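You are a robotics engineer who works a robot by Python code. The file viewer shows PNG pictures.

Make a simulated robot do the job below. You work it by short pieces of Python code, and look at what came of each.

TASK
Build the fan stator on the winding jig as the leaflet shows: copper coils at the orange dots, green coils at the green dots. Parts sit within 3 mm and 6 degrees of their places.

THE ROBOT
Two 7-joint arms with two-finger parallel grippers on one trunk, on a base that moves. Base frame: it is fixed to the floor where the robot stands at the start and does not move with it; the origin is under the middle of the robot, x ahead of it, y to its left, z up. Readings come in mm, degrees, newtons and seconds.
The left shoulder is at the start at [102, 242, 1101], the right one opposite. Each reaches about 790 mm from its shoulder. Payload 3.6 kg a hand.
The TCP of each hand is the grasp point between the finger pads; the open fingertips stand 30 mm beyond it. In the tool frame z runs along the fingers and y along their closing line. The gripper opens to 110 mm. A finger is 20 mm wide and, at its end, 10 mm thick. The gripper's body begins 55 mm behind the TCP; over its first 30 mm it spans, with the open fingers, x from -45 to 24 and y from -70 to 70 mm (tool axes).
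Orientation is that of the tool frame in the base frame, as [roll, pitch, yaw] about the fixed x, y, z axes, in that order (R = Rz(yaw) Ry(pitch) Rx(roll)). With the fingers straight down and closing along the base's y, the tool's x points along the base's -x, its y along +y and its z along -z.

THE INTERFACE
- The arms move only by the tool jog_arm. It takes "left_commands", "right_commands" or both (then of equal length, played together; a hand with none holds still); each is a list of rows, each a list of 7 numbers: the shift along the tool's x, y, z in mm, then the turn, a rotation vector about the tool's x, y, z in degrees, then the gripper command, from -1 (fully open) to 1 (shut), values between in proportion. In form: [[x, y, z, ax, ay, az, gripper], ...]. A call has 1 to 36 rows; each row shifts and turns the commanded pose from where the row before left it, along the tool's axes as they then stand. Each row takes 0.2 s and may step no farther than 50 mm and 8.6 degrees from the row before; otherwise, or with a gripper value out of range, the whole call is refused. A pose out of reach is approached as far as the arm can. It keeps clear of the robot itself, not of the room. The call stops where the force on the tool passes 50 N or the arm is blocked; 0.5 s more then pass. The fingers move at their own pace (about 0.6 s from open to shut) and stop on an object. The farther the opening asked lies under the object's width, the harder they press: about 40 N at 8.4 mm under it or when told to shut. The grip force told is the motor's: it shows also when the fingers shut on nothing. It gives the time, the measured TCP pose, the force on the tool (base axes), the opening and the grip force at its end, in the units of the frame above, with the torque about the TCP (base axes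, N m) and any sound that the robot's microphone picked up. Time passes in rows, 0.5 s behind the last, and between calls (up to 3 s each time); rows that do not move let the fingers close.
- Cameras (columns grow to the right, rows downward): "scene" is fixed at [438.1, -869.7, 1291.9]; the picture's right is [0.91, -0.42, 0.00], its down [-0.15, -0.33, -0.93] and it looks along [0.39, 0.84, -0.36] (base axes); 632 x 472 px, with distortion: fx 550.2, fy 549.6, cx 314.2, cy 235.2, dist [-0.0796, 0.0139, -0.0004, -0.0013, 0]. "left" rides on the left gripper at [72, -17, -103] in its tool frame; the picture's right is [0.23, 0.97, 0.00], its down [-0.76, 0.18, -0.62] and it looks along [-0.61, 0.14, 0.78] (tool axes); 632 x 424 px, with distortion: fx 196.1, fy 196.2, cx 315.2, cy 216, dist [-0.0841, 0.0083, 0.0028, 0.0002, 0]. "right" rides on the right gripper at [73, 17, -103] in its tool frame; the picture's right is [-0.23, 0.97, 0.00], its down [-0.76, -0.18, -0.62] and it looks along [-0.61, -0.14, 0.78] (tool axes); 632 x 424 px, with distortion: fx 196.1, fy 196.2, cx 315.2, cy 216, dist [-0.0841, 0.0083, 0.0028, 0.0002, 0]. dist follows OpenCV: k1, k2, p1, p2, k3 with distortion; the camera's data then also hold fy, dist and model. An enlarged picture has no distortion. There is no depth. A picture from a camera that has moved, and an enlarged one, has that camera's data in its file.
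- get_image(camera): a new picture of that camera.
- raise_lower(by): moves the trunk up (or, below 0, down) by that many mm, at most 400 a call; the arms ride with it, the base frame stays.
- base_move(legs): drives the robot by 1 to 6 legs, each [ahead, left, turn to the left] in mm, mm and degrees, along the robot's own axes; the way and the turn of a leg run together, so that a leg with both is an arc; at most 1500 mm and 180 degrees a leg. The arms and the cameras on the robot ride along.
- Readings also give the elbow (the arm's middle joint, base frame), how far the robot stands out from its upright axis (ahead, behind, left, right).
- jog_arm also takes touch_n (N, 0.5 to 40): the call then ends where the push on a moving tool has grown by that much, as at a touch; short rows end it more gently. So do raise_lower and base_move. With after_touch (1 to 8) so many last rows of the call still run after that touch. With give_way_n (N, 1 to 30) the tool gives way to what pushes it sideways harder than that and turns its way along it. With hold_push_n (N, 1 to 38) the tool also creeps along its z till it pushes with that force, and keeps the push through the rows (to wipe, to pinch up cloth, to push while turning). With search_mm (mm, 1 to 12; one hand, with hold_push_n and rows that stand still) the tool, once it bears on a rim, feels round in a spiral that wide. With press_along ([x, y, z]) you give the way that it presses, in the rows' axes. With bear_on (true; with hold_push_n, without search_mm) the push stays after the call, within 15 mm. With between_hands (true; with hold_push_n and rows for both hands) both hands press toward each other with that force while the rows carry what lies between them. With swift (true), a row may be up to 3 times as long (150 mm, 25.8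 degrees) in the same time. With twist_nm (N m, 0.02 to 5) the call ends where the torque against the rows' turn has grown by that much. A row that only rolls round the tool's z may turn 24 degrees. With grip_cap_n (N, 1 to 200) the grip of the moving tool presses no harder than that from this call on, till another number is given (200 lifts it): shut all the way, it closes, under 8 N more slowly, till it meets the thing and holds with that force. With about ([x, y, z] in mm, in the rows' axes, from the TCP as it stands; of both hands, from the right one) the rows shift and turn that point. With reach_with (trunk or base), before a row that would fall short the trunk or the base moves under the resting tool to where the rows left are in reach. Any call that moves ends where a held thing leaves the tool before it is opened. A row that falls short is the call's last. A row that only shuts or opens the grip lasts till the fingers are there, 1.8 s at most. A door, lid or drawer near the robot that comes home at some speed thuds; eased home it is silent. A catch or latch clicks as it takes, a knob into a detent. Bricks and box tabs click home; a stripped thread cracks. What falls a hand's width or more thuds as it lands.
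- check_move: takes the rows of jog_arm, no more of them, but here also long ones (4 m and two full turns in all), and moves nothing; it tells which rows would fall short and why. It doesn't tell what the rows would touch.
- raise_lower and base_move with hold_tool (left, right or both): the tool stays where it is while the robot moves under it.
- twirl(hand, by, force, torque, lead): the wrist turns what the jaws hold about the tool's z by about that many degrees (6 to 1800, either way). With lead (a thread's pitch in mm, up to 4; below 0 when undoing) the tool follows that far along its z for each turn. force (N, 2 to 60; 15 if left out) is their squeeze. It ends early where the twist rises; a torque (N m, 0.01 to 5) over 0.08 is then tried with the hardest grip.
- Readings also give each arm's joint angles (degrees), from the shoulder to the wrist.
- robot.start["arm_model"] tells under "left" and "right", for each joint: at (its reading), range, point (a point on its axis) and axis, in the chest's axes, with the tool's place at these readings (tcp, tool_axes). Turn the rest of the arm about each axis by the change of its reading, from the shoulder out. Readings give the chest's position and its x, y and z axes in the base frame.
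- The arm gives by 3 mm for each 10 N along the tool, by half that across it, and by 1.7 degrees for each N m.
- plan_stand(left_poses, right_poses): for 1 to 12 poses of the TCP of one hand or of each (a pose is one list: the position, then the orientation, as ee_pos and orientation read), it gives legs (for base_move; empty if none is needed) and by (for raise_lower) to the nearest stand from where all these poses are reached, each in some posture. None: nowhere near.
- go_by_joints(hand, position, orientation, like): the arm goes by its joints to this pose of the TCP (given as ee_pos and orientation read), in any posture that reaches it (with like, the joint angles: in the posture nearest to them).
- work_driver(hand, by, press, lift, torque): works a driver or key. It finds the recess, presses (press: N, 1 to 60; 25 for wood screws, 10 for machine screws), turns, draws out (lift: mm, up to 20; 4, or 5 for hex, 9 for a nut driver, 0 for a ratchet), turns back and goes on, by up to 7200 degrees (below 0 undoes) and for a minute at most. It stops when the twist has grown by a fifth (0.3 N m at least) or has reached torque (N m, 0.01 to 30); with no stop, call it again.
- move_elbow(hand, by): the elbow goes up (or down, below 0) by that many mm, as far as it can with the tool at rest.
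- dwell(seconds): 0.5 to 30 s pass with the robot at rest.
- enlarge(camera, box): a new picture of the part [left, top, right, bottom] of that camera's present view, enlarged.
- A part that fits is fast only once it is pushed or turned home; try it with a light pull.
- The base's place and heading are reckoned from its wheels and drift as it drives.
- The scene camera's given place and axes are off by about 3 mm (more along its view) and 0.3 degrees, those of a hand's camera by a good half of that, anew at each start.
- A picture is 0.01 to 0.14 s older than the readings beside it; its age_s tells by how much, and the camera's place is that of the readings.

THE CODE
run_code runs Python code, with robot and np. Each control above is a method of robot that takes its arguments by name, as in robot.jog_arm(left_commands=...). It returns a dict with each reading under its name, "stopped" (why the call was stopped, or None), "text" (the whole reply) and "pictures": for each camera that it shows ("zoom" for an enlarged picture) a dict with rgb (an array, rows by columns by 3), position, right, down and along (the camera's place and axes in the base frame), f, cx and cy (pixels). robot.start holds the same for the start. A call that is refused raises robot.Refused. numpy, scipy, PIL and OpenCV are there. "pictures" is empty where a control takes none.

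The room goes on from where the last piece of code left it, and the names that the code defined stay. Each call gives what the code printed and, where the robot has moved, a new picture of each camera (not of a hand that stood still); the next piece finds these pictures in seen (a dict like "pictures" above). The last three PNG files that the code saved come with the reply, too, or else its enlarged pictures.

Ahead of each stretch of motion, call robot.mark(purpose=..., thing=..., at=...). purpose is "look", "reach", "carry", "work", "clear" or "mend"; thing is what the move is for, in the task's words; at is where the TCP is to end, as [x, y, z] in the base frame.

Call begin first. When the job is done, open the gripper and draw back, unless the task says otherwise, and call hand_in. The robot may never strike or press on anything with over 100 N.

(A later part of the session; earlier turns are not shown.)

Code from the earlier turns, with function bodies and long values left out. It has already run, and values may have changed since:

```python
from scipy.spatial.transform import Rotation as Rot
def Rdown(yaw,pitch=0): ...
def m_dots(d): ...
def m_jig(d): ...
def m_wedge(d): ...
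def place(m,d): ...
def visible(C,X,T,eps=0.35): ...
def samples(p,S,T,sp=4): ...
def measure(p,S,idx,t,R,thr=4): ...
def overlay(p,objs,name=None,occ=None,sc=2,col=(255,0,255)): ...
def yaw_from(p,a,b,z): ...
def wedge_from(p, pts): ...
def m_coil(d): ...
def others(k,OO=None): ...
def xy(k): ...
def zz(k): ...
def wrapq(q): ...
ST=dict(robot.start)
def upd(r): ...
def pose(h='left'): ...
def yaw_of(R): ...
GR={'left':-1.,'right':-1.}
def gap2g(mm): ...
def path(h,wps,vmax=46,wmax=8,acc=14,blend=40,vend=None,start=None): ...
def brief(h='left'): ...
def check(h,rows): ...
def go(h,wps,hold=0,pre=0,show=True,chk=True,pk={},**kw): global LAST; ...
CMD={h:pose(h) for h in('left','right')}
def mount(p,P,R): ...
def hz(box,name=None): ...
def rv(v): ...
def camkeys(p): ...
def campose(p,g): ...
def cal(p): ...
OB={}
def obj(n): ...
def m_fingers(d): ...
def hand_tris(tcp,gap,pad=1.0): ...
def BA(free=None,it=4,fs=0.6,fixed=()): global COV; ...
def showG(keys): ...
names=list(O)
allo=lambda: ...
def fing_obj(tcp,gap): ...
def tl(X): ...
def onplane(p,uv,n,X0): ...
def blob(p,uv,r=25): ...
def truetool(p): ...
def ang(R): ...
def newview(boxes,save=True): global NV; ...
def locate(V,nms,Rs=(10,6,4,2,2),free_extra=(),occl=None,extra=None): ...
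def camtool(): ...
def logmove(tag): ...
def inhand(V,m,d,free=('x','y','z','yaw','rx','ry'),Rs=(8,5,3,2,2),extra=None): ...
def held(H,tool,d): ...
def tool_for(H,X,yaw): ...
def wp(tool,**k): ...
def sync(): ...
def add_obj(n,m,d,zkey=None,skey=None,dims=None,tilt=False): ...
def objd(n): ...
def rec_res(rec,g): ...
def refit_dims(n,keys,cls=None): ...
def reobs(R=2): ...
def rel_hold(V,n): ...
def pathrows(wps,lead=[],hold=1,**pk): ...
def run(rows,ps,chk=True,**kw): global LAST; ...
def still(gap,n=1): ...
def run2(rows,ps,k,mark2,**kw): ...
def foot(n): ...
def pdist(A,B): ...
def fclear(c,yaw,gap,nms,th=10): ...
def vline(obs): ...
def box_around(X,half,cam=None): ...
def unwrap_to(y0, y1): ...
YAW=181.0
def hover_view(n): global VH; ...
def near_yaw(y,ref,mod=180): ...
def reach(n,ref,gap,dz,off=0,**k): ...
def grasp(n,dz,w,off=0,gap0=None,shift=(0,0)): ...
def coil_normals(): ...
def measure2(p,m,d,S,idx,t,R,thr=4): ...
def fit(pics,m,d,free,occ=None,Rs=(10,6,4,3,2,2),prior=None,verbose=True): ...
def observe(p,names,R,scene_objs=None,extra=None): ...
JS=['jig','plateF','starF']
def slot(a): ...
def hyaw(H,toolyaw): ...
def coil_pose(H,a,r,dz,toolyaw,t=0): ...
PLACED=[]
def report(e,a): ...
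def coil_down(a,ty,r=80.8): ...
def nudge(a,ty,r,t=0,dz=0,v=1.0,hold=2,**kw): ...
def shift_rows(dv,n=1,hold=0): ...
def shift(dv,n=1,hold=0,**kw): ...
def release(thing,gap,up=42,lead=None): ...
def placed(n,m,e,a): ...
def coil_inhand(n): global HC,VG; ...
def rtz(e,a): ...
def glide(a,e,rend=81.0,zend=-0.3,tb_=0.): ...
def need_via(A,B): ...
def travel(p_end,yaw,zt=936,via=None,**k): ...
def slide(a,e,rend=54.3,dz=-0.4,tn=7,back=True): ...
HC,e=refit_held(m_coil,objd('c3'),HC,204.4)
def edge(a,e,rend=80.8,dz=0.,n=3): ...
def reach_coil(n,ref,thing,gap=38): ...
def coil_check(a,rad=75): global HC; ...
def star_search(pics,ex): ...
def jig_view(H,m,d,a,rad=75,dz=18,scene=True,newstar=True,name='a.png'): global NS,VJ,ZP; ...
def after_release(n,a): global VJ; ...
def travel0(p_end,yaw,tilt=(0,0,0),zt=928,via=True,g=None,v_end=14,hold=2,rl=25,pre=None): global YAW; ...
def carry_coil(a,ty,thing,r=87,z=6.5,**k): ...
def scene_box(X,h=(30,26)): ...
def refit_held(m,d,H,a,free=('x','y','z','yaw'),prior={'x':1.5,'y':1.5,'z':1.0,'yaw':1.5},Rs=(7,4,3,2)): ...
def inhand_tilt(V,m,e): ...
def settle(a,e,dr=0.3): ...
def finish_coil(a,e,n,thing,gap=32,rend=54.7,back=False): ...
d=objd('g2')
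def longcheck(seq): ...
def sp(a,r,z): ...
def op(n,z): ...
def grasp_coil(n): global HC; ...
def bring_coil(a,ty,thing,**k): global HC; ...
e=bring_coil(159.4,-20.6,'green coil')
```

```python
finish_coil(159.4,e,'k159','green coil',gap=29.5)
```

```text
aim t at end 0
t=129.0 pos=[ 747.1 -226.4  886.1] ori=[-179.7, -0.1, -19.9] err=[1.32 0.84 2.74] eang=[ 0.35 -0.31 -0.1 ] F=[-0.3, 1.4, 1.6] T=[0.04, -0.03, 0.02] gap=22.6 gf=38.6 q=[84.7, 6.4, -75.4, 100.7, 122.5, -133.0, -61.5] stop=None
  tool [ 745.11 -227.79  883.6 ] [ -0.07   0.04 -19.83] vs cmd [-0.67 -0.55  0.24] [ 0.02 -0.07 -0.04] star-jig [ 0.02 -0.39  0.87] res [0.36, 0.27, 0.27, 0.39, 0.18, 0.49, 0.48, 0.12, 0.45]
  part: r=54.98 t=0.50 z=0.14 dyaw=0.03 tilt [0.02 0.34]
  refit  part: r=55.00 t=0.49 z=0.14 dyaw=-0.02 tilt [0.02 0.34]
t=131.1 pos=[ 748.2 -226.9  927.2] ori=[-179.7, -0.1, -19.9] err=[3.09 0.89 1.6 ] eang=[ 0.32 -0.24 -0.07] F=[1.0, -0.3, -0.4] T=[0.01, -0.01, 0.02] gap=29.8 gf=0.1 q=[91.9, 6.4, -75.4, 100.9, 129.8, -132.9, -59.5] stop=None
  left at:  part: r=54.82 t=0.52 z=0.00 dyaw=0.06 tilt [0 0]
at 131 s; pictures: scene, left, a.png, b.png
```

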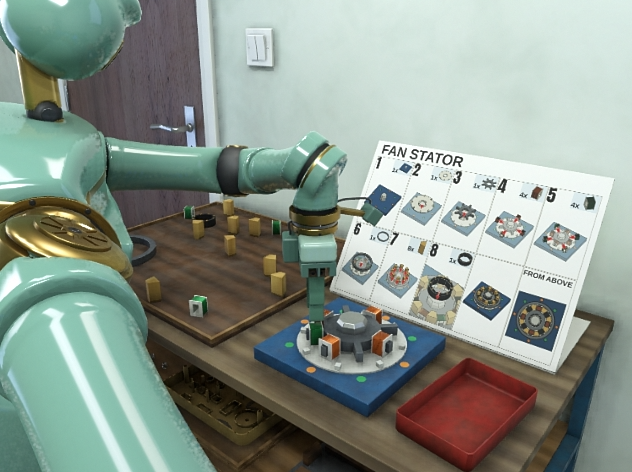

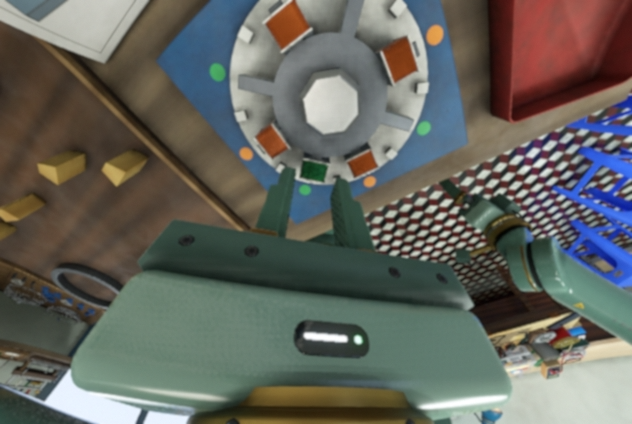

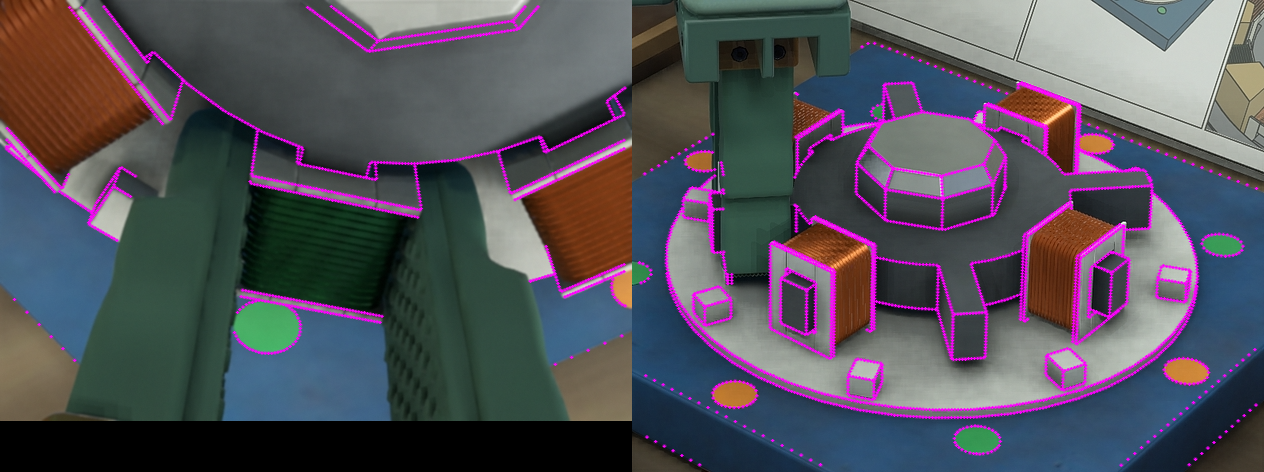

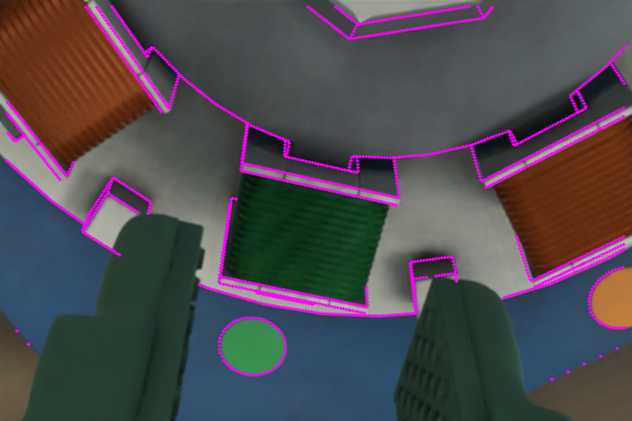

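```python
d=objd('g3'); print(d['yaw'],fclear(np.array([d['x'],d['y']]),d['yaw'],38,[k for k in names if k!='g3']))
reach_coil('g3',146,'green coil')
```

```text
-32.0393652223804 {'collar': 13.3}
t=137.1 pos=[723.1 466.5 904.2] ori=[179.5, 0.2, 147.8] err=[3.65 1.74 5.63] eang=[ 0.32 -0.44 -0.16] F=[-0.2, 0.2, 0.9] T=[0.0, 0.01, 0.02] gap=37.4 gf=0.0 q=[84.9, 88.1, -72.6, 72.1, 123.9, -107.6, -14.3] stop=None
v50 corr [ 0.8  -0.63 -0.56  0.08 -0.07  0.24] sd [0.2  0.18 0.16 0.06 0.06 0.03] res {'collar': 0.65, 'g3': 0.33, 'w5': 0.69, 'w8': 0.33}
  tool [722.04 464.19 901.24] [  0.46  -0.6  148.12] | vs cmd [ 2.59 -0.57  2.66] [ 0.46 -0.61  0.16] | reading-true [1.06 2.31 2.96] [-0.15  0.17 -0.32]
  tool [722.19 464.13 901.01] [  0.49  -0.55 148.06] g3 [719.45 464.74 824.57 -32.16] rel [ 2.93 -1.87 76.41]
elbow [454.3, 357.9, 1098.3]
at 137 s; pictures: scene, left, a.png
```

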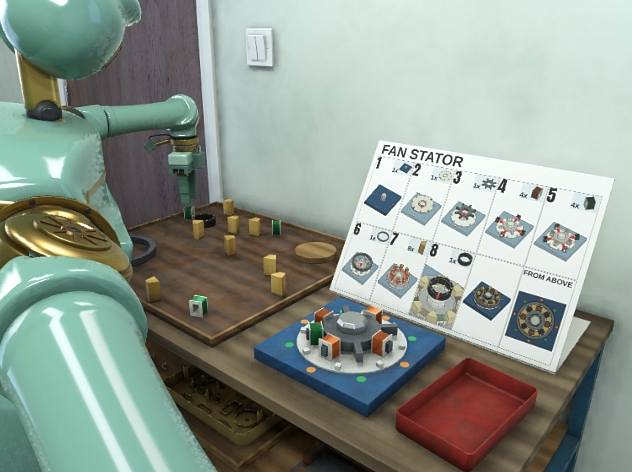

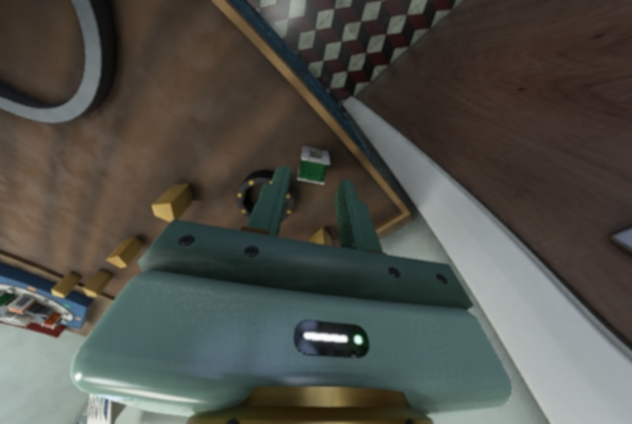

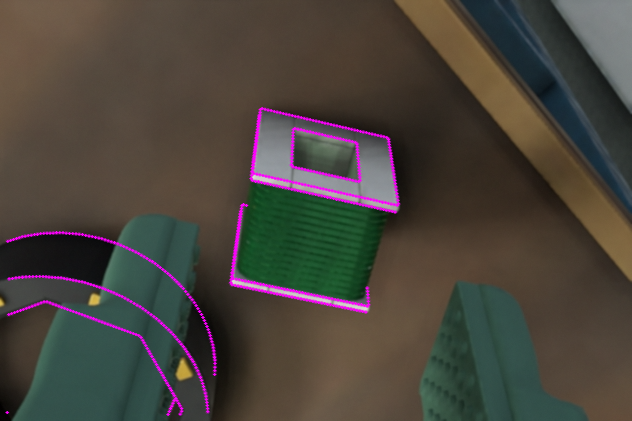

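```python
def coil_inhand(n):
    global HC,VG
    d=objd(n); VG=newview([box_around([d['x'],d['y'],d['z']+20],(45,36)),[20,0,320,260],[310,0,610,260]],save=False)
    near=[k for k in names if np.hypot(objd(k)['x']-d['x'],objd(k)['y']-d['y'])<320]
    ex=place(OB[n][0],d)[1]; P,R=locate(VG,near,extra=ex); CMD['left']=(P,R)
    X=np.array([d['x'],d['y'],d['z']]); l=R.T@(X-P); X=X-R[:,1]*l[1]; d=dict(d,x=X[0],y=X[1],yaw=near_yaw(yaw_of(R)+0.2,d['yaw'],90))
    HC,e=inhand(VG[:1],OB[n][0],d,free=('x','y','yaw'),Rs=(9,5,3,2)); overlay(cal(VG[0]),[(OB[n][0],e)],'b.png',sc=1); return e
def bring_coil(a,ty,thing,z=8,**k):
    global HC
    carry_coil(a,ty,thing,z=z,**k); e=coil_check(a); HC,e=refit_held(m_coil,objd('c3'),HC,a); r,t,z=rtz(e,a); assert r>82 and z>0.8 and abs(t)<6
    glide(a,e,rend=81.5,zend=-0.6); return coil_check(a)
e=grasp_coil('g3')
e=bring_coil(339.4,159.4,'green coil'); print(ST['left_elbow'])
```

```text
t=140.4 pos=[721.2 465.6 869.9] ori=[-179.7, 0.0, 147.8] err=[0.73 1.49 3.33] eang=[-0.25  0.16 -0.04] F=[-0.8, -0.6, 2.9] T=[0.05, 0.06, 0.01] gap=22.8 gf=38.9 q=[80.8, 87.5, -74.7, 71.1, 122.4, -100.1, -18.4] stop=None
v51 corr [ 0.24 -0.06  1.18  0.   -0.   -0.16] sd [0.36 0.2  0.25 0.08 0.09 0.05] res {'collar': 0.29, 'ring': 0.28, 'w5': 0.67}
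  tool [720.   464.48 867.74] [  0.02  -0.1  147.83] | vs cmd [-0.47  0.37  1.17] [ 0.02 -0.1  -0.02] | reading-true [1.2  1.12 2.16] [-0.28  0.26 -0.03]
{'x': 719.37, 'y': 464.93, 'yaw': -32.27, '_n': 183, '_e': 0.6}
  in hand [ 0.83 -0.   43.16] rot [ -0.07   0.07 179.9 ]
{'x': 719.44, 'y': 464.86, 'z': 824.7, 'yaw': -32.22, 'rx': -0.03, 'ry': -0.5, '_n': 202, '_e': 0.21}
  in hand [ 0.73 -0.03 43.04] [ -0.1   -0.43 179.95]
t=146.4 pos=[ 879.5 -274.9  898.3] ori=[-179.7, -0.8, 160.0] err=[-1.22  1.17  4.31] eang=[-0.25  0.49 -0.28] F=[-0.1, -0.6, -0.2] T=[0.01, -0.03, 0.02] gap=22.8 gf=39.2 q=[98.5, -9.9, -84.2, 52.2, 120.3, -113.5, 78.7] stop=None
  tool [ 877.63 -276.51  895.6 ] [  0.31   0.66 160.09] vs cmd [-3.09 -0.44  1.61] [ 0.07  0.3  -0.2 ] star-jig [ 0.26 -0.28  0.8 ] res [0.57, 0.27, 0.36, 0.41, 0.17, 0.46, 0.53, 0.12, 0.45]
  part: r=83.83 t=-1.57 z=9.62 dyaw=-0.13 tilt [-0.04  0.3 ]
  refit  part: r=84.03 t=-1.59 z=9.62 dyaw=-0.22 tilt [-0.04  0.3 ]
  both   part: r=84.31 t=-1.52 z=9.21 dyaw=-0.48 tilt [-0.04  0.3 ]
  in hand [ 0.24  0.02 43.45] 234 0.3
t=147.7 pos=[ 876.5 -273.3  888. ] ori=[-179.8, -0.8, 160.0] err=[0.99 0.82 2.2 ] eang=[-0.23  0.16 -0.09] F=[1.4, -0.6, 0.1] T=[0.01, -0.01, -0.01] gap=22.8 gf=39.2 q=[97.4, -9.1, -84.6, 53.7, 119.1, -112.4, 78.9] stop=None
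  tool [ 875.21 -274.48  885.92] [  0.32   0.59 160.09] vs cmd [-0.29 -0.35  0.12] [ 0.01 -0.08  0.  ] star-jig [ 0.24 -0.32  0.8 ] res [0.49, 0.38, 0.32, 0.43, 0.19, 0.45, 0.55, 0.13, 0.46]
  part: r=81.40 t=-0.36 z=-0.48 dyaw=-0.47 tilt [-0.01  0.23]
  refit  part: r=81.38 t=-0.33 z=-0.48 dyaw=-0.34 tilt [-0.01  0.23]
[716.7, -32.0, 1075.6]
at 148 s; pictures: scene, left, b.png, a.png
```

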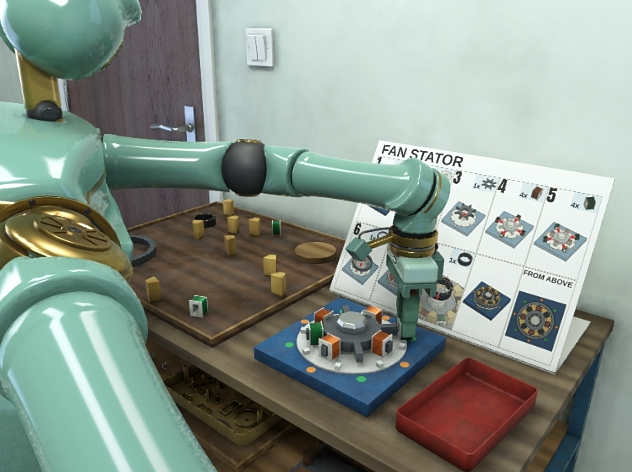

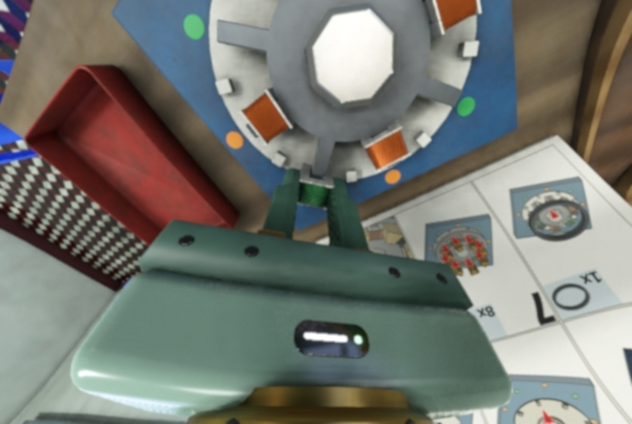

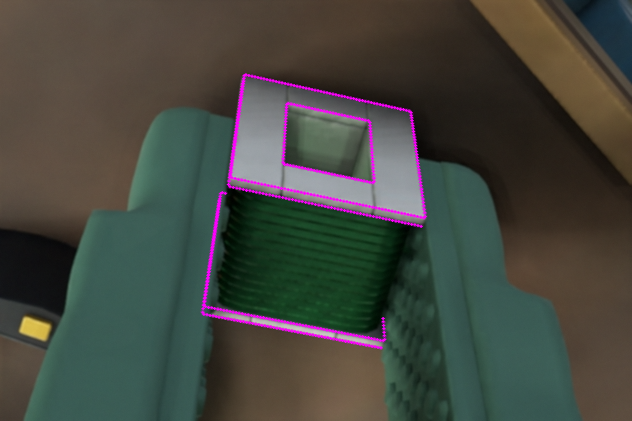

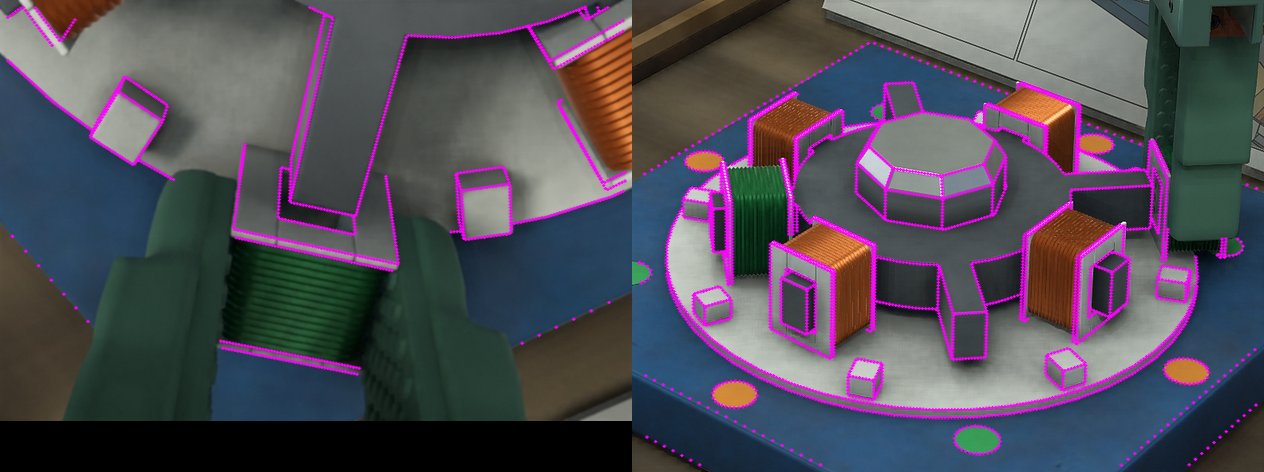

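```python
finish_coil(339.4,e,'k339','green coil',gap=29.5)
reach_coil('g4',158,'green coil')
```

```text
aim t at end 0
t=150.5 pos=[ 852.8 -263.7  888.8] ori=[-179.8, -0.7, 160.0] err=[2.57 1.42 3.18] eang=[-0.27  0.14 -0.09] F=[0.8, -1.0, 1.4] T=[-0.02, -0.05, 0.01] gap=22.8 gf=39.3 q=[97.5, -4.0, -86.0, 65.7, 120.4, -112.3, 85.8] stop=None
  tool [ 850.48 -264.96  886.05] [  0.29   0.54 160.07] vs cmd [0.25 0.16 0.43] [-0.03 -0.04 -0.02] star-jig [ 0.3  -0.29  0.72] res [0.31, 0.28, 0.18, 0.39, 0.21, 0.58, 0.55, 0.12, 0.48]
  part: r=54.89 t=0.23 z=-0.34 dyaw=-0.41 tilt [-0.01  0.18]
  refit  part: r=54.87 t=0.21 z=-0.34 dyaw=-0.22 tilt [-0.01  0.18]
t=152.6 pos=[ 851.4 -263.6  930.2] ori=[-179.7, -0.7, 160.0] err=[0.92 1.36 2.15] eang=[-0.33  0.22 -0.07] F=[0.1, -0.3, -0.7] T=[0.03, -0.01, 0.0] gap=29.8 gf=0.0 q=[102.4, -3.8, -85.1, 66.3, 126.7, -116.0, 88.3] stop=None
  left at:  part: r=54.22 t=0.21 z=0.00 dyaw=-0.12 tilt [0 0]
t=156.4 pos=[883.9 267.1 899.6] ori=[-179.7, -0.3, 156.9] err=[ 4.4  -0.16  1.03] eang=[-0.16  0.39 -0.13] F=[-0.7, 1.1, 0.2] T=[-0.01, 0.0, -0.01] gap=37.4 gf=0.1 q=[89.5, 58.8, -70.8, 72.1, 120.6, -117.1, 27.8] stop=None
v56 corr [ 0.69 -0.12 -0.13  0.08  0.16  0.02] sd [0.15 0.19 0.08 0.07 0.06 0.02] res {'g4': 0.25, 'w4': 0.68, 'w6': 0.32, 'w7': 0.37}
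  tool [882.34 267.11 896.78] [  0.13   0.4  157.09] | vs cmd [ 2.84 -0.15 -1.79] [0.13 0.4  0.07] | reading-true [ 1.56 -0.01  2.82] [-0.29 -0.01 -0.19]
  tool [882.33 267.16 896.77] [  0.1    0.37 157.11] g4 [879.49 267.26 824.57 -22.96] rel [ 2.18 -0.95 72.22]
elbow [597.6, 300.7, 1068.9]
at 156 s; pictures: scene, left, b.png, a.png
```

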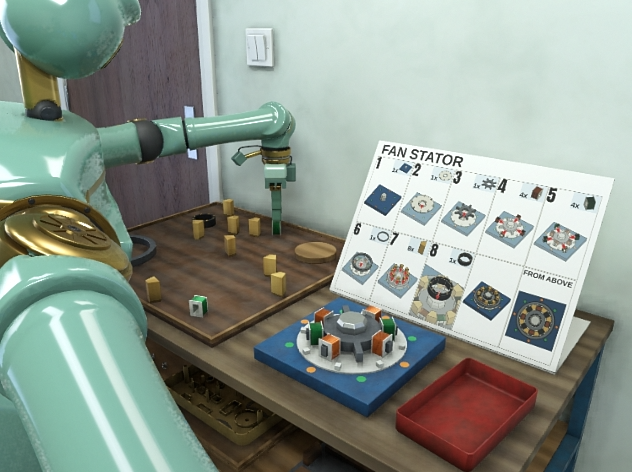

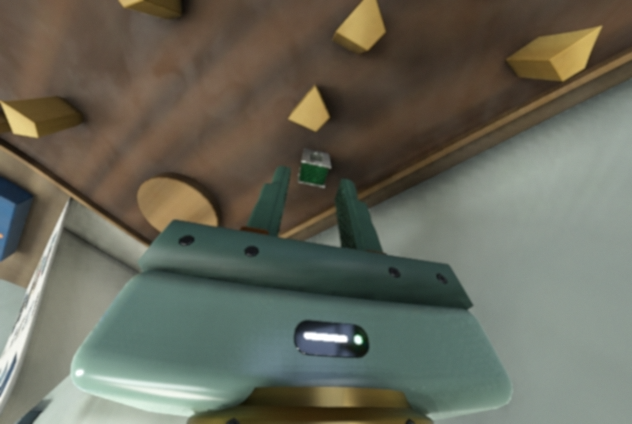

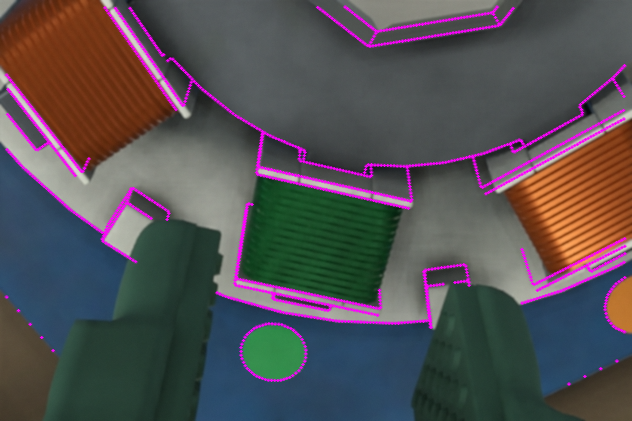

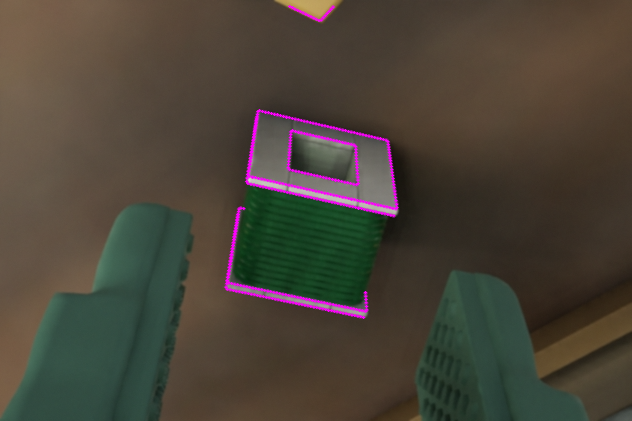

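```python
e=grasp_coil('g4')
e=bring_coil(249.4,69.4,'green coil'); print(ST['left_elbow'])
```

```text
t=159.3 pos=[880.3 268.8 869.7] ori=[-179.7, 0.0, 156.9] err=[-0.3   2.01  3.13] eang=[-0.28  0.12 -0.14] F=[-0.8, -0.3, 0.6] T=[0.04, 0.0, 0.01] gap=22.9 gf=40.0 q=[85.4, 59.2, -70.2, 72.9, 116.6, -111.5, 24.9] stop=None
v57 corr [-0.13  0.66 -0.69  0.01  0.12  0.08] sd [0.15 0.06 0.07 0.03 0.07 0.01] res {'w3': 0.31, 'w4': 0.28, 'w6': 0.27, 'w7': 0.21, 'w8': 0.43}
  tool [879.6  267.3  866.54] [  0.05  -0.07 157.14] | vs cmd [-1.    0.5  -0.03] [ 0.05 -0.07  0.1 ] | reading-true [0.7  1.5  3.16] [-0.32  0.19 -0.24]
{'x': 879.68, 'y': 267.35, 'yaw': -22.77, '_n': 178, '_e': 0.27}
  in hand [-0.02  0.03 41.97] rot [  -0.07    0.05 -179.91]
{'x': 879.62, 'y': 267.26, 'z': 824.67, 'yaw': -22.93, 'rx': -0.33, 'ry': -0.11, '_n': 185, '_e': 0.15}
  in hand [-0.   -0.08 41.87] [ -0.4   -0.06 179.93]
t=164.0 pos=[ 767.8 -328.2  899.5] ori=[179.2, 0.2, 69.9] err=[-0.5  -0.27  6.67] eang=[-0.38 -0.28 -0.26] F=[0.1, 0.1, -0.2] T=[0.01, 0.01, -0.01] gap=23.0 gf=39.9 q=[88.7, -12.2, -75.9, 75.8, 116.6, -127.8, 19.3] stop=None
  tool [ 765.65 -329.4   896.86] [-0.59 -0.91 70.01] vs cmd [-2.65 -1.47  4.03] [-0.5  -0.51 -0.15] star-jig [ 0.14 -0.31  0.83] res [0.27, 0.3, 0.33, 0.38, 0.23, 0.35, 0.43, 0.13, 0.39]
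  part: r=89.44 t=-1.54 z=12.04 dyaw=-0.26 tilt [ 0.65 -0.3 ]
  refit  part: r=89.53 t=-1.55 z=12.04 dyaw=-0.30 tilt [ 0.65 -0.3 ]
  both   part: r=89.34 t=-1.45 z=12.40 dyaw=-0.01 tilt [ 0.65 -0.3 ]
  in hand [ 0.1   0.02 41.51] 305 0.3
t=165.5 pos=[ 770.8 -324.2  887.1] ori=[179.3, 0.4, 69.8] err=[ 1.13 -1.68  3.24] eang=[-0.03  0.38 -0.21] F=[-0.8, -1.5, 5.9] T=[0.01, 0.07, 0.02] gap=23.0 gf=39.9 q=[87.0, -11.1, -76.1, 76.4, 114.7, -126.8, 17.9] stop=None
  tool [ 768.02 -323.81  884.96] [-0.77 -0.68 69.97] vs cmd [-1.65 -1.29  1.09] [-0.19  0.22 -0.04] star-jig [ 0.17 -0.32  0.8 ] res [0.07, 0.41, 0.32, 0.43, 0.21, 0.36, 0.42, 0.13, 0.36]
  part: r=83.45 t=-1.21 z=0.49 dyaw=-0.01 tilt [ 0.5  -0.55]
  refit  part: r=83.46 t=-1.53 z=0.49 dyaw=-0.26 tilt [ 0.5  -0.55]
[706.4, -43.0, 1025.1]
at 165 s; pictures: scene, left, b.png, a.png
```

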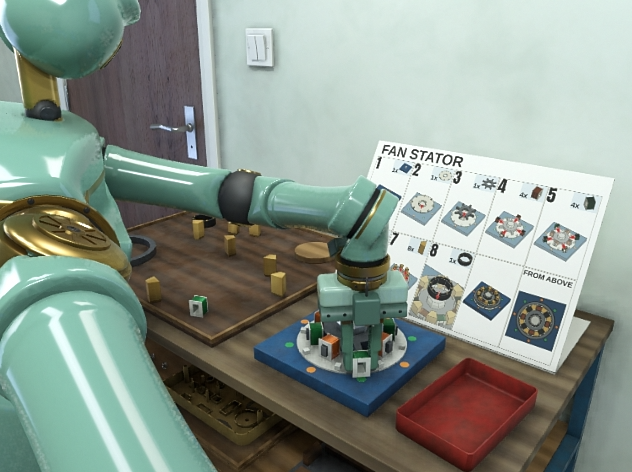

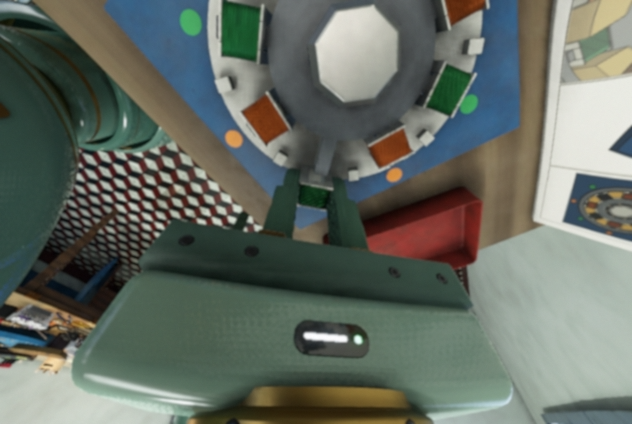

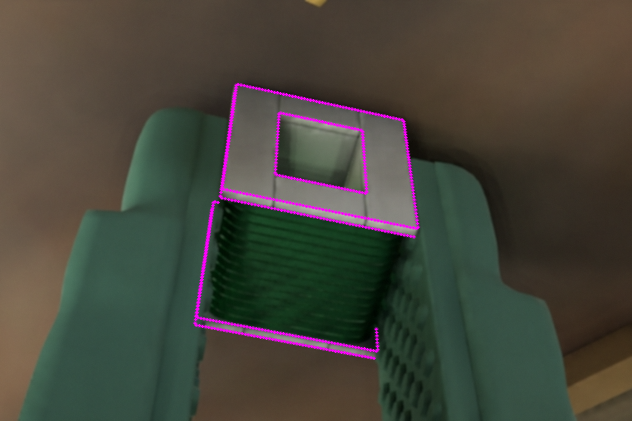

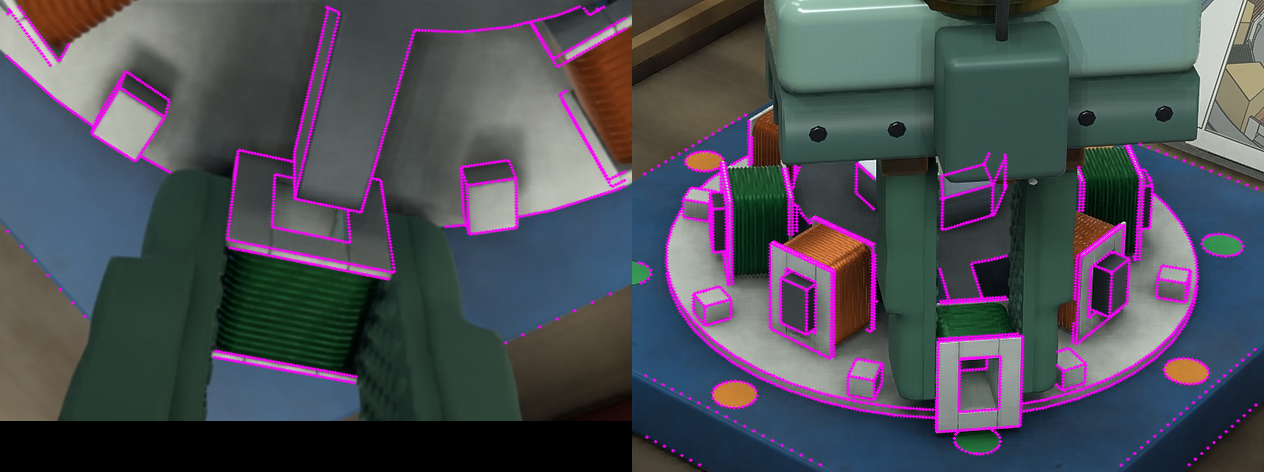

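```python
e=edge(249.4,e,rend=81.3,dz=1.0)
```

```text
t=166.4 pos=[ 774.9 -319.9  887.8] ori=[179.3, 0.4, 69.9] err=[4.71 2.4  1.84] eang=[ 0.16  0.16 -0.07] F=[0.1, -0.6, 3.2] T=[-0.02, 0.05, 0.03] gap=23.0 gf=39.5 q=[87.1, -10.7, -76.0, 76.4, 114.8, -126.8, 17.5] stop=None
  tool [ 771.19 -320.78  885.02] [-0.75 -0.76 70.02] vs cmd [ 1.    1.53 -0.94] [ 0.02 -0.08  0.05] star-jig [ 0.18 -0.26  0.8 ] res [0.06, 0.35, 0.26, 0.41, 0.17, 0.37, 0.42, 0.14, 0.34]
  part: r=79.56 t=0.81 z=0.56 dyaw=0.04 tilt [ 0.57 -0.51]
  refit  part: r=79.55 t=0.44 z=0.56 dyaw=-0.22 tilt [ 0.57 -0.51]
at 166 s; pictures: scene, left, a.png
```

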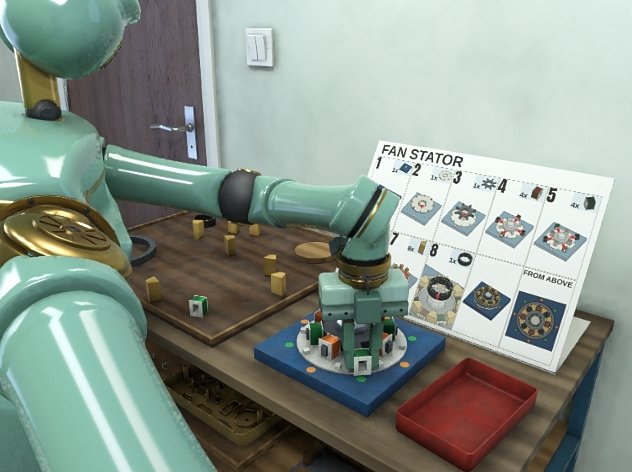

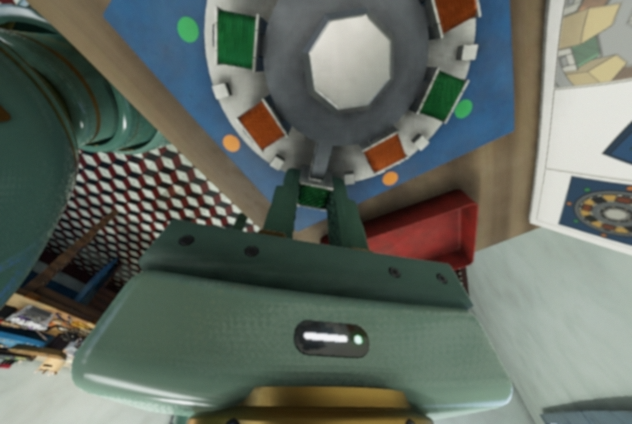

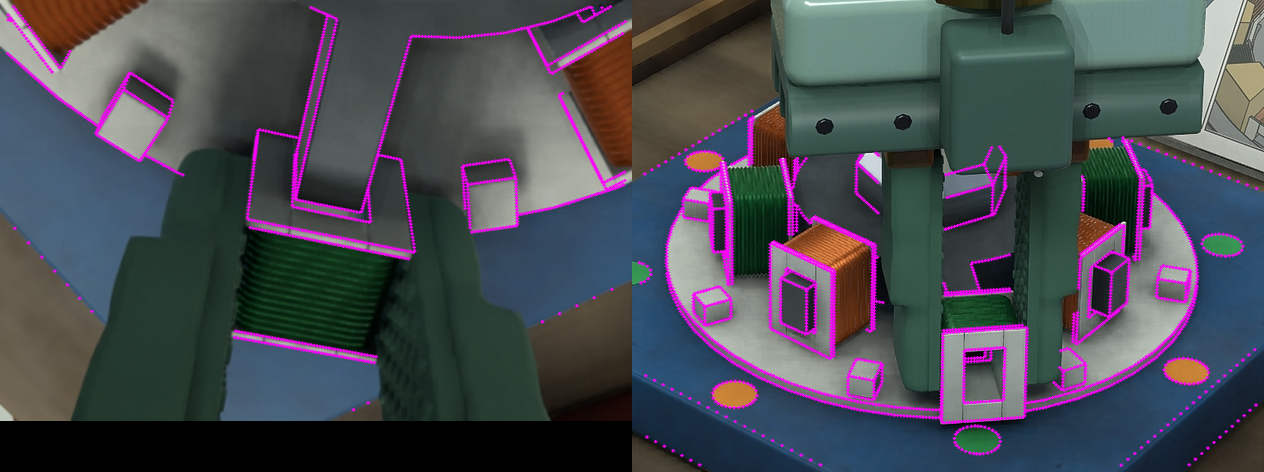

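```python
C,an,er,et=slot(249.4); e2=dict(e,x=e['x']+0.15*et[0],y=e['y']+0.15*et[1],z=C[2]+0.2)
finish_coil(249.4,e2,'k249','green coil',gap=29.5)
def dn(p,yaw): return [*map(float,p),180,0,((yaw+180)%360)-180]
print(robot.plan_stand(left_poses=[dn(op('g1',42),46),dn(sp(69.4,99,60),-110.6),dn(sp(69.4,54,42),-110.6)])['text'])
print(robot.plan_stand(left_poses=[dn(op('w1',62),100),dn(op('g1',42),46),dn(sp(69.4,99,60),-110.6),dn(sp(69.4,54,42),-110.6)])['text'])
```

```text
aim t at end 0
t=168.9 pos=[ 782.9 -295.4  888.3] ori=[179.2, 0.3, 69.9] err=[3.84 1.8  3.28] eang=[ 0.2   0.11 -0.12] F=[0.6, -1.7, 3.6] T=[-0.03, 0.05, 0.06] gap=23.0 gf=39.7 q=[87.1, -6.3, -75.9, 80.2, 115.8, -127.1, 17.2] stop=None
  tool [ 779.39 -297.01  885.02] [-0.78 -0.87 70.03] vs cmd [0.33 0.19 0.  ] [-0.03 -0.11  0.01] star-jig [ 0.19 -0.43  0.88] res [0.33, 0.31, 0.32, 0.28, 0.18, 0.33, 0.47, 0.14, 0.46]
  part: r=54.25 t=0.39 z=0.56 dyaw=-0.03 tilt [ 0.68 -0.49]
  refit  part: r=54.27 t=0.15 z=0.56 dyaw=-0.30 tilt [ 0.68 -0.49]
t=170.9 pos=[ 784.  -295.9  927.5] ori=[179.2, 0.3, 69.9] err=[4.61 1.11 0.48] eang=[ 0.22  0.22 -0.13] F=[0.2, -0.4, 0.7] T=[-0.04, 0.04, 0.01] gap=29.6 gf=0.0 q=[93.2, -6.6, -75.6, 79.9, 122.9, -128.8, 19.4] stop=None
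  left at:  part: r=54.34 t=0.33 z=0.00 dyaw=-0.26 tilt [0 0]
legs: [[0.0, -75.0, 0.0]]
by: 100.0
legs: [[0.0, -150.0, 0.0]]
by: 100.0
at 171 s; pictures: scene, left, a.png, b.png
```

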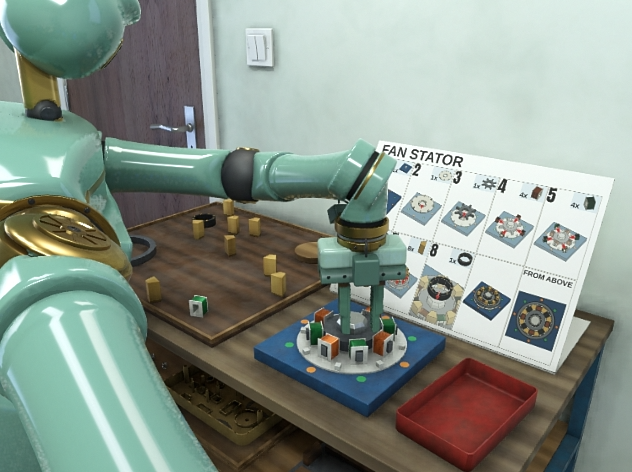

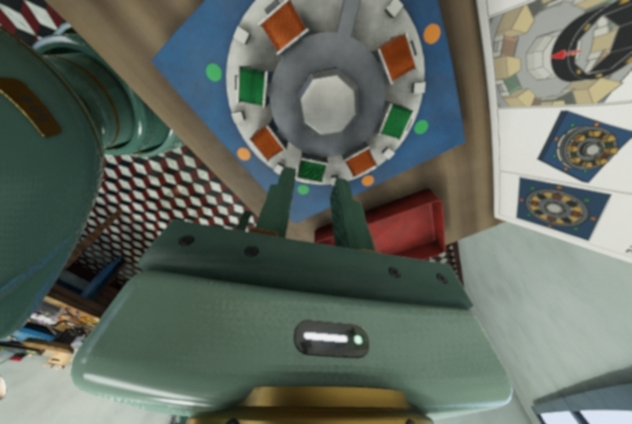

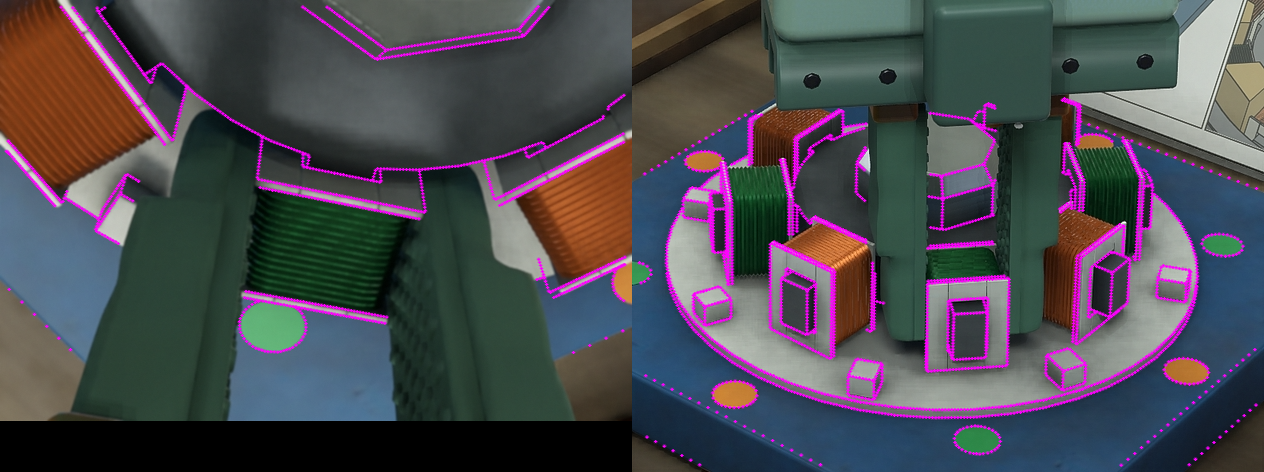

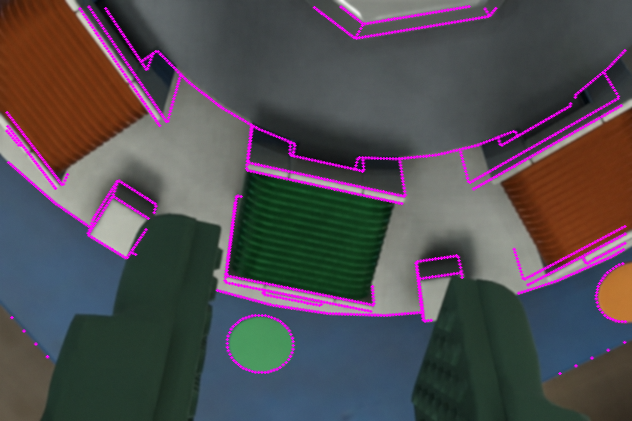

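```python
d=objd('g1'); robot.mark(purpose='reach',thing='green coil',at=[d['x'],d['y'],d['z']+42])
r=upd(robot.raise_lower(by=80,hold_tool='both')); print(r['text'])
VT=newview([[130,0,510,255]],save=False); P,R=locate(VT,JS,extra=np.concatenate([place(*obj(k))[1] for k in PLACED])); CMD['left']=(P,R)
print('g1:',longcheck([(op('g1',111),46),(op('g1',42),46),(op('g1',111),46),(sp(69.4,99,93),-110.6),(sp(69.4,87,42),-110.6),(sp(69.4,54,42),-110.6)]))
```

```text
time: 172.9
left_ee_pos: [784.3, -296.3, 927.4]
left_orientation: [179.3, 0.3, 69.9]
left_wrist_force: [-0.8, -0.9, -0.3]
left_wrist_torque: [0.04, 0.01, -0.02]
left_finger_gap: 29.6
left_grasp_force: 0.0
left_joint angles: [78.0, -8.3, -74.8, 70.7, 106.3, -122.4, 6.0]
left_elbow: [676.6, -28.3, 1082.5]
right_ee_pos: [565.9, -546.1, 682.1]
right_orientation: [180.0, -0.2, 150.6]
right_wrist_force: [0.2, 0.6, -0.3]
right_wrist_torque: [0.03, -0.02, 0.0]
right_finger_gap: 109.9
right_grasp_force: 0.1
right_joint angles: [65.4, 68.3, -123.2, 115.0, -156.0, 51.7, -89.7]
right_elbow: [500.1, -719.2, 1093.1]
trunk travel left (down, up): [-301.0, 462.0]
robot x, y, heading: [316.6, -194.8, 0.3]
stands out: [527.0, 316.0, 302.0, 596.0]
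chest position: [370.4, -197.4, 1185.3]
chest axes: [[0.9889, 0.005, -0.1486], [-0.0051, 1.0, 0.0002], [0.1486, 0.0006, 0.9889]]
v63 corr [-0.32 -1.03 -0.3  -0.02 -0.05  0.01] sd [0.24 0.28 0.11 0.08 0.07 0.04] res {'jig': 0.21, 'plateF': 0.16, 'star30': 0.74}
  tool [ 781.38 -297.94  924.56] [-0.72 -0.82 70.06] | vs cmd [ 0.64  0.05 -0.38] [-0.05  0.06 -0.  ] | reading-true [2.92 1.64 2.84] [ 0.2   0.26 -0.16]
g1: left hand would fall short: row 7, 8 (row 7: joint 6, 7 at its end (1 is at the shoulder); short by 18.0 mm and 0.0 degrees; another posture of the arm reaches the last pose; with reach_with the robot looks for a place from which the rows are in reach)
at 173 s; pictures: scene, 468_zoom.png
```

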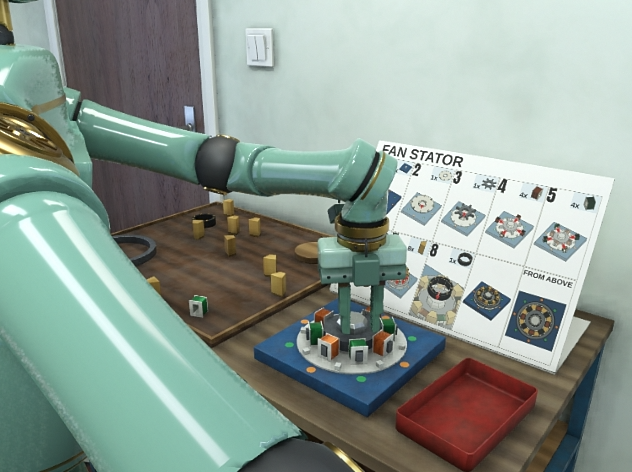

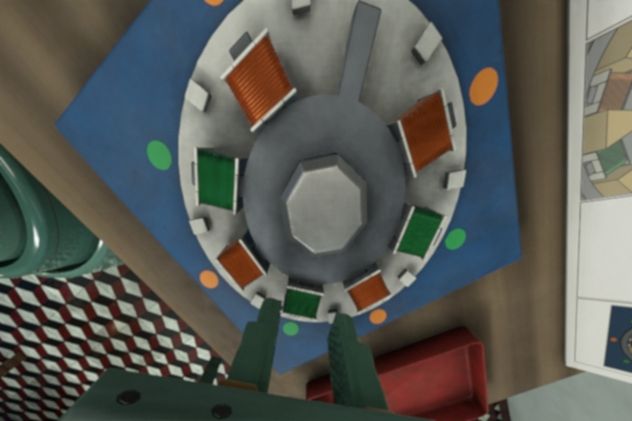

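```python
print('g1:',longcheck([(op('g1',111),46),(op('g1',42),46),(op('g1',111),46),(sp(69.4,99,93),69.4),(sp(69.4,87,42),69.4),(sp(69.4,54,42),69.4)]))
d=objd('g1'); print(d['yaw'])
reach_coil('g1',47,'green coil')
```

```text
g1: every row is in reach
47.50845262267808
t=175.7 pos=[619.5 -30.  902.6] ori=[-179.6, -0.3, 47.3] err=[3.04 4.37 4.03] eang=[ 0.49  0.09 -0.21] F=[-0.5, -0.9, -0.1] T=[0.03, -0.01, -0.01] gap=37.7 gf=0.1 q=[62.9, 46.5, -75.3, 140.1, 109.7, -125.7, -0.4] stop=None
v64 corr [ 0.26  1.42  0.33 -0.35  0.14  0.  ] sd [0.19 0.19 0.09 0.06 0.06 0.02] res {'g1': 0.32, 'w1': 0.64, 'w2': 0.7}
  tool [617.23 -31.64 901.81] [-0.14  0.11 47.52] | vs cmd [0.77 2.73 3.24] [-0.14  0.11  0.01] | reading-true [2.27 1.64 0.79] [ 0.63 -0.01 -0.22]
  tool [617.02 -31.74 901.49] [ 0.08 -0.02 47.48] g1 [616.46 -34.11 824.57  47.75] rel [-2.22  1.24 76.91]
elbow [581.7, 252.1, 1052.2]
at 176 s; pictures: scene, left, a.png
```

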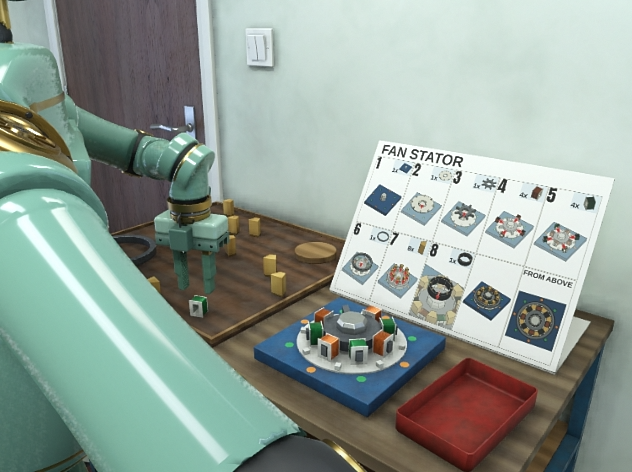

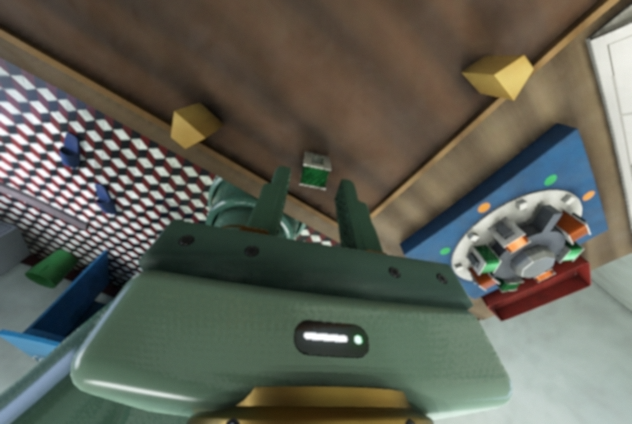

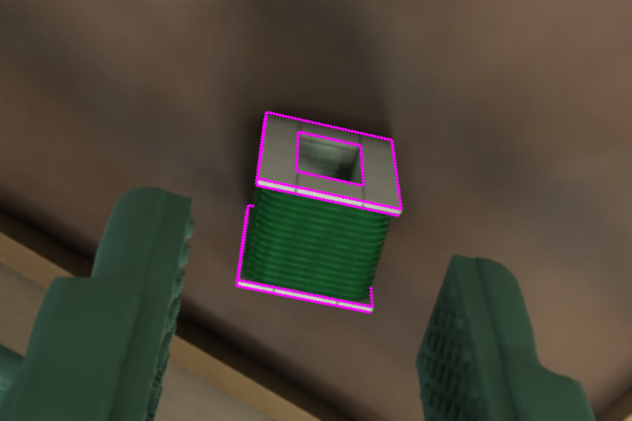

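```python
x=CMD['left'][1][:2,0]; grasp('g1',42,24,shift=1.0*x); e=coil_inhand('g1'); HC,e_=inhand_tilt(VG,m_coil,e)
assert 21<ST['left_finger_gap']<24 and e_['_e']<0.5 and max(abs(e_['rx']),abs(e_['ry']))<1.5
carry_coil(69.4,69.4,'green coil',z=8); e=coil_check(69.4,rad=70); HC,e=refit_held(m_coil,objd('c3'),HC,69.4)
```

```text
t=178.1 pos=[619.  -34.2 869.7] ori=[-179.6, 0.1, 47.8] err=[ 1.87 -0.83  3.13] eang=[0.19 0.36 0.05] F=[0.3, -0.6, 1.0] T=[-0.02, -0.03, 0.0] gap=22.7 gf=36.5 q=[56.5, 45.8, -75.5, 137.0, 101.1, -122.8, -5.0] stop=None
v65 corr [-0.2   0.03  0.05 -0.09  0.05 -0.06] sd [0.2  0.1  0.05 0.05 0.06 0.02] res {'w1': 0.49, 'jig': 0.6, 'w2': 0.22}
  tool [616.91 -34.14 867.31] [-0.19  0.29 47.85] | vs cmd [-0.22 -0.77  0.74] [-0.19  0.29  0.1 ] | reading-true [ 2.09 -0.06  2.39] [ 0.39  0.08 -0.05]
{'x': 616.79, 'y': -34.13, 'yaw': 47.44, '_n': 166, '_e': 0.28}
  in hand [ 0.17 -0.04 42.74] rot [-0.08 -0.34 -0.41]
{'x': 616.68, 'y': -34.23, 'z': 824.47, 'yaw': 47.23, 'rx': 0.37, 'ry': 0.18, '_n': 170, '_e': 0.08}
  in hand [ 0.03 -0.05 42.84] [ 0.29 -0.15 -0.62]
t=181.2 pos=[ 828.7 -164.3  894.6] ori=[179.8, -0.4, 70.7] err=[ 1.39 -0.02  0.8 ] eang=[ 0.55 -0.1  -0.16] F=[0.2, -0.3, -0.5] T=[-0.02, -0.01, 0.01] gap=22.7 gf=37.5 q=[72.8, 11.0, -71.2, 80.2, 103.9, -121.1, -5.1] stop=None
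  tool [ 826.31 -165.69  891.64] [-0.14 -0.42 70.74] vs cmd [-1.   -1.41 -2.16] [ 0.1  -0.2  -0.12] star-jig [0.26 0.08 1.11] res [0.27, 0.23, 0.59, 1.2, 0.59, 0.19, 0.52, 0.15, 0.48]
  part: r=84.96 t=-0.11 z=5.84 dyaw=-0.36 tilt [-0.15 -0.16]
  refit  part: r=84.93 t=-0.06 z=5.84 dyaw=-0.36 tilt [-0.15 -0.16]
  both   part: r=84.94 t=-0.02 z=5.86 dyaw=-0.43 tilt [-0.15 -0.16]
  in hand [ 0.01 -0.13 42.83] 321 0.24
at 181 s; pictures: scene, left, b.png, a.png
```

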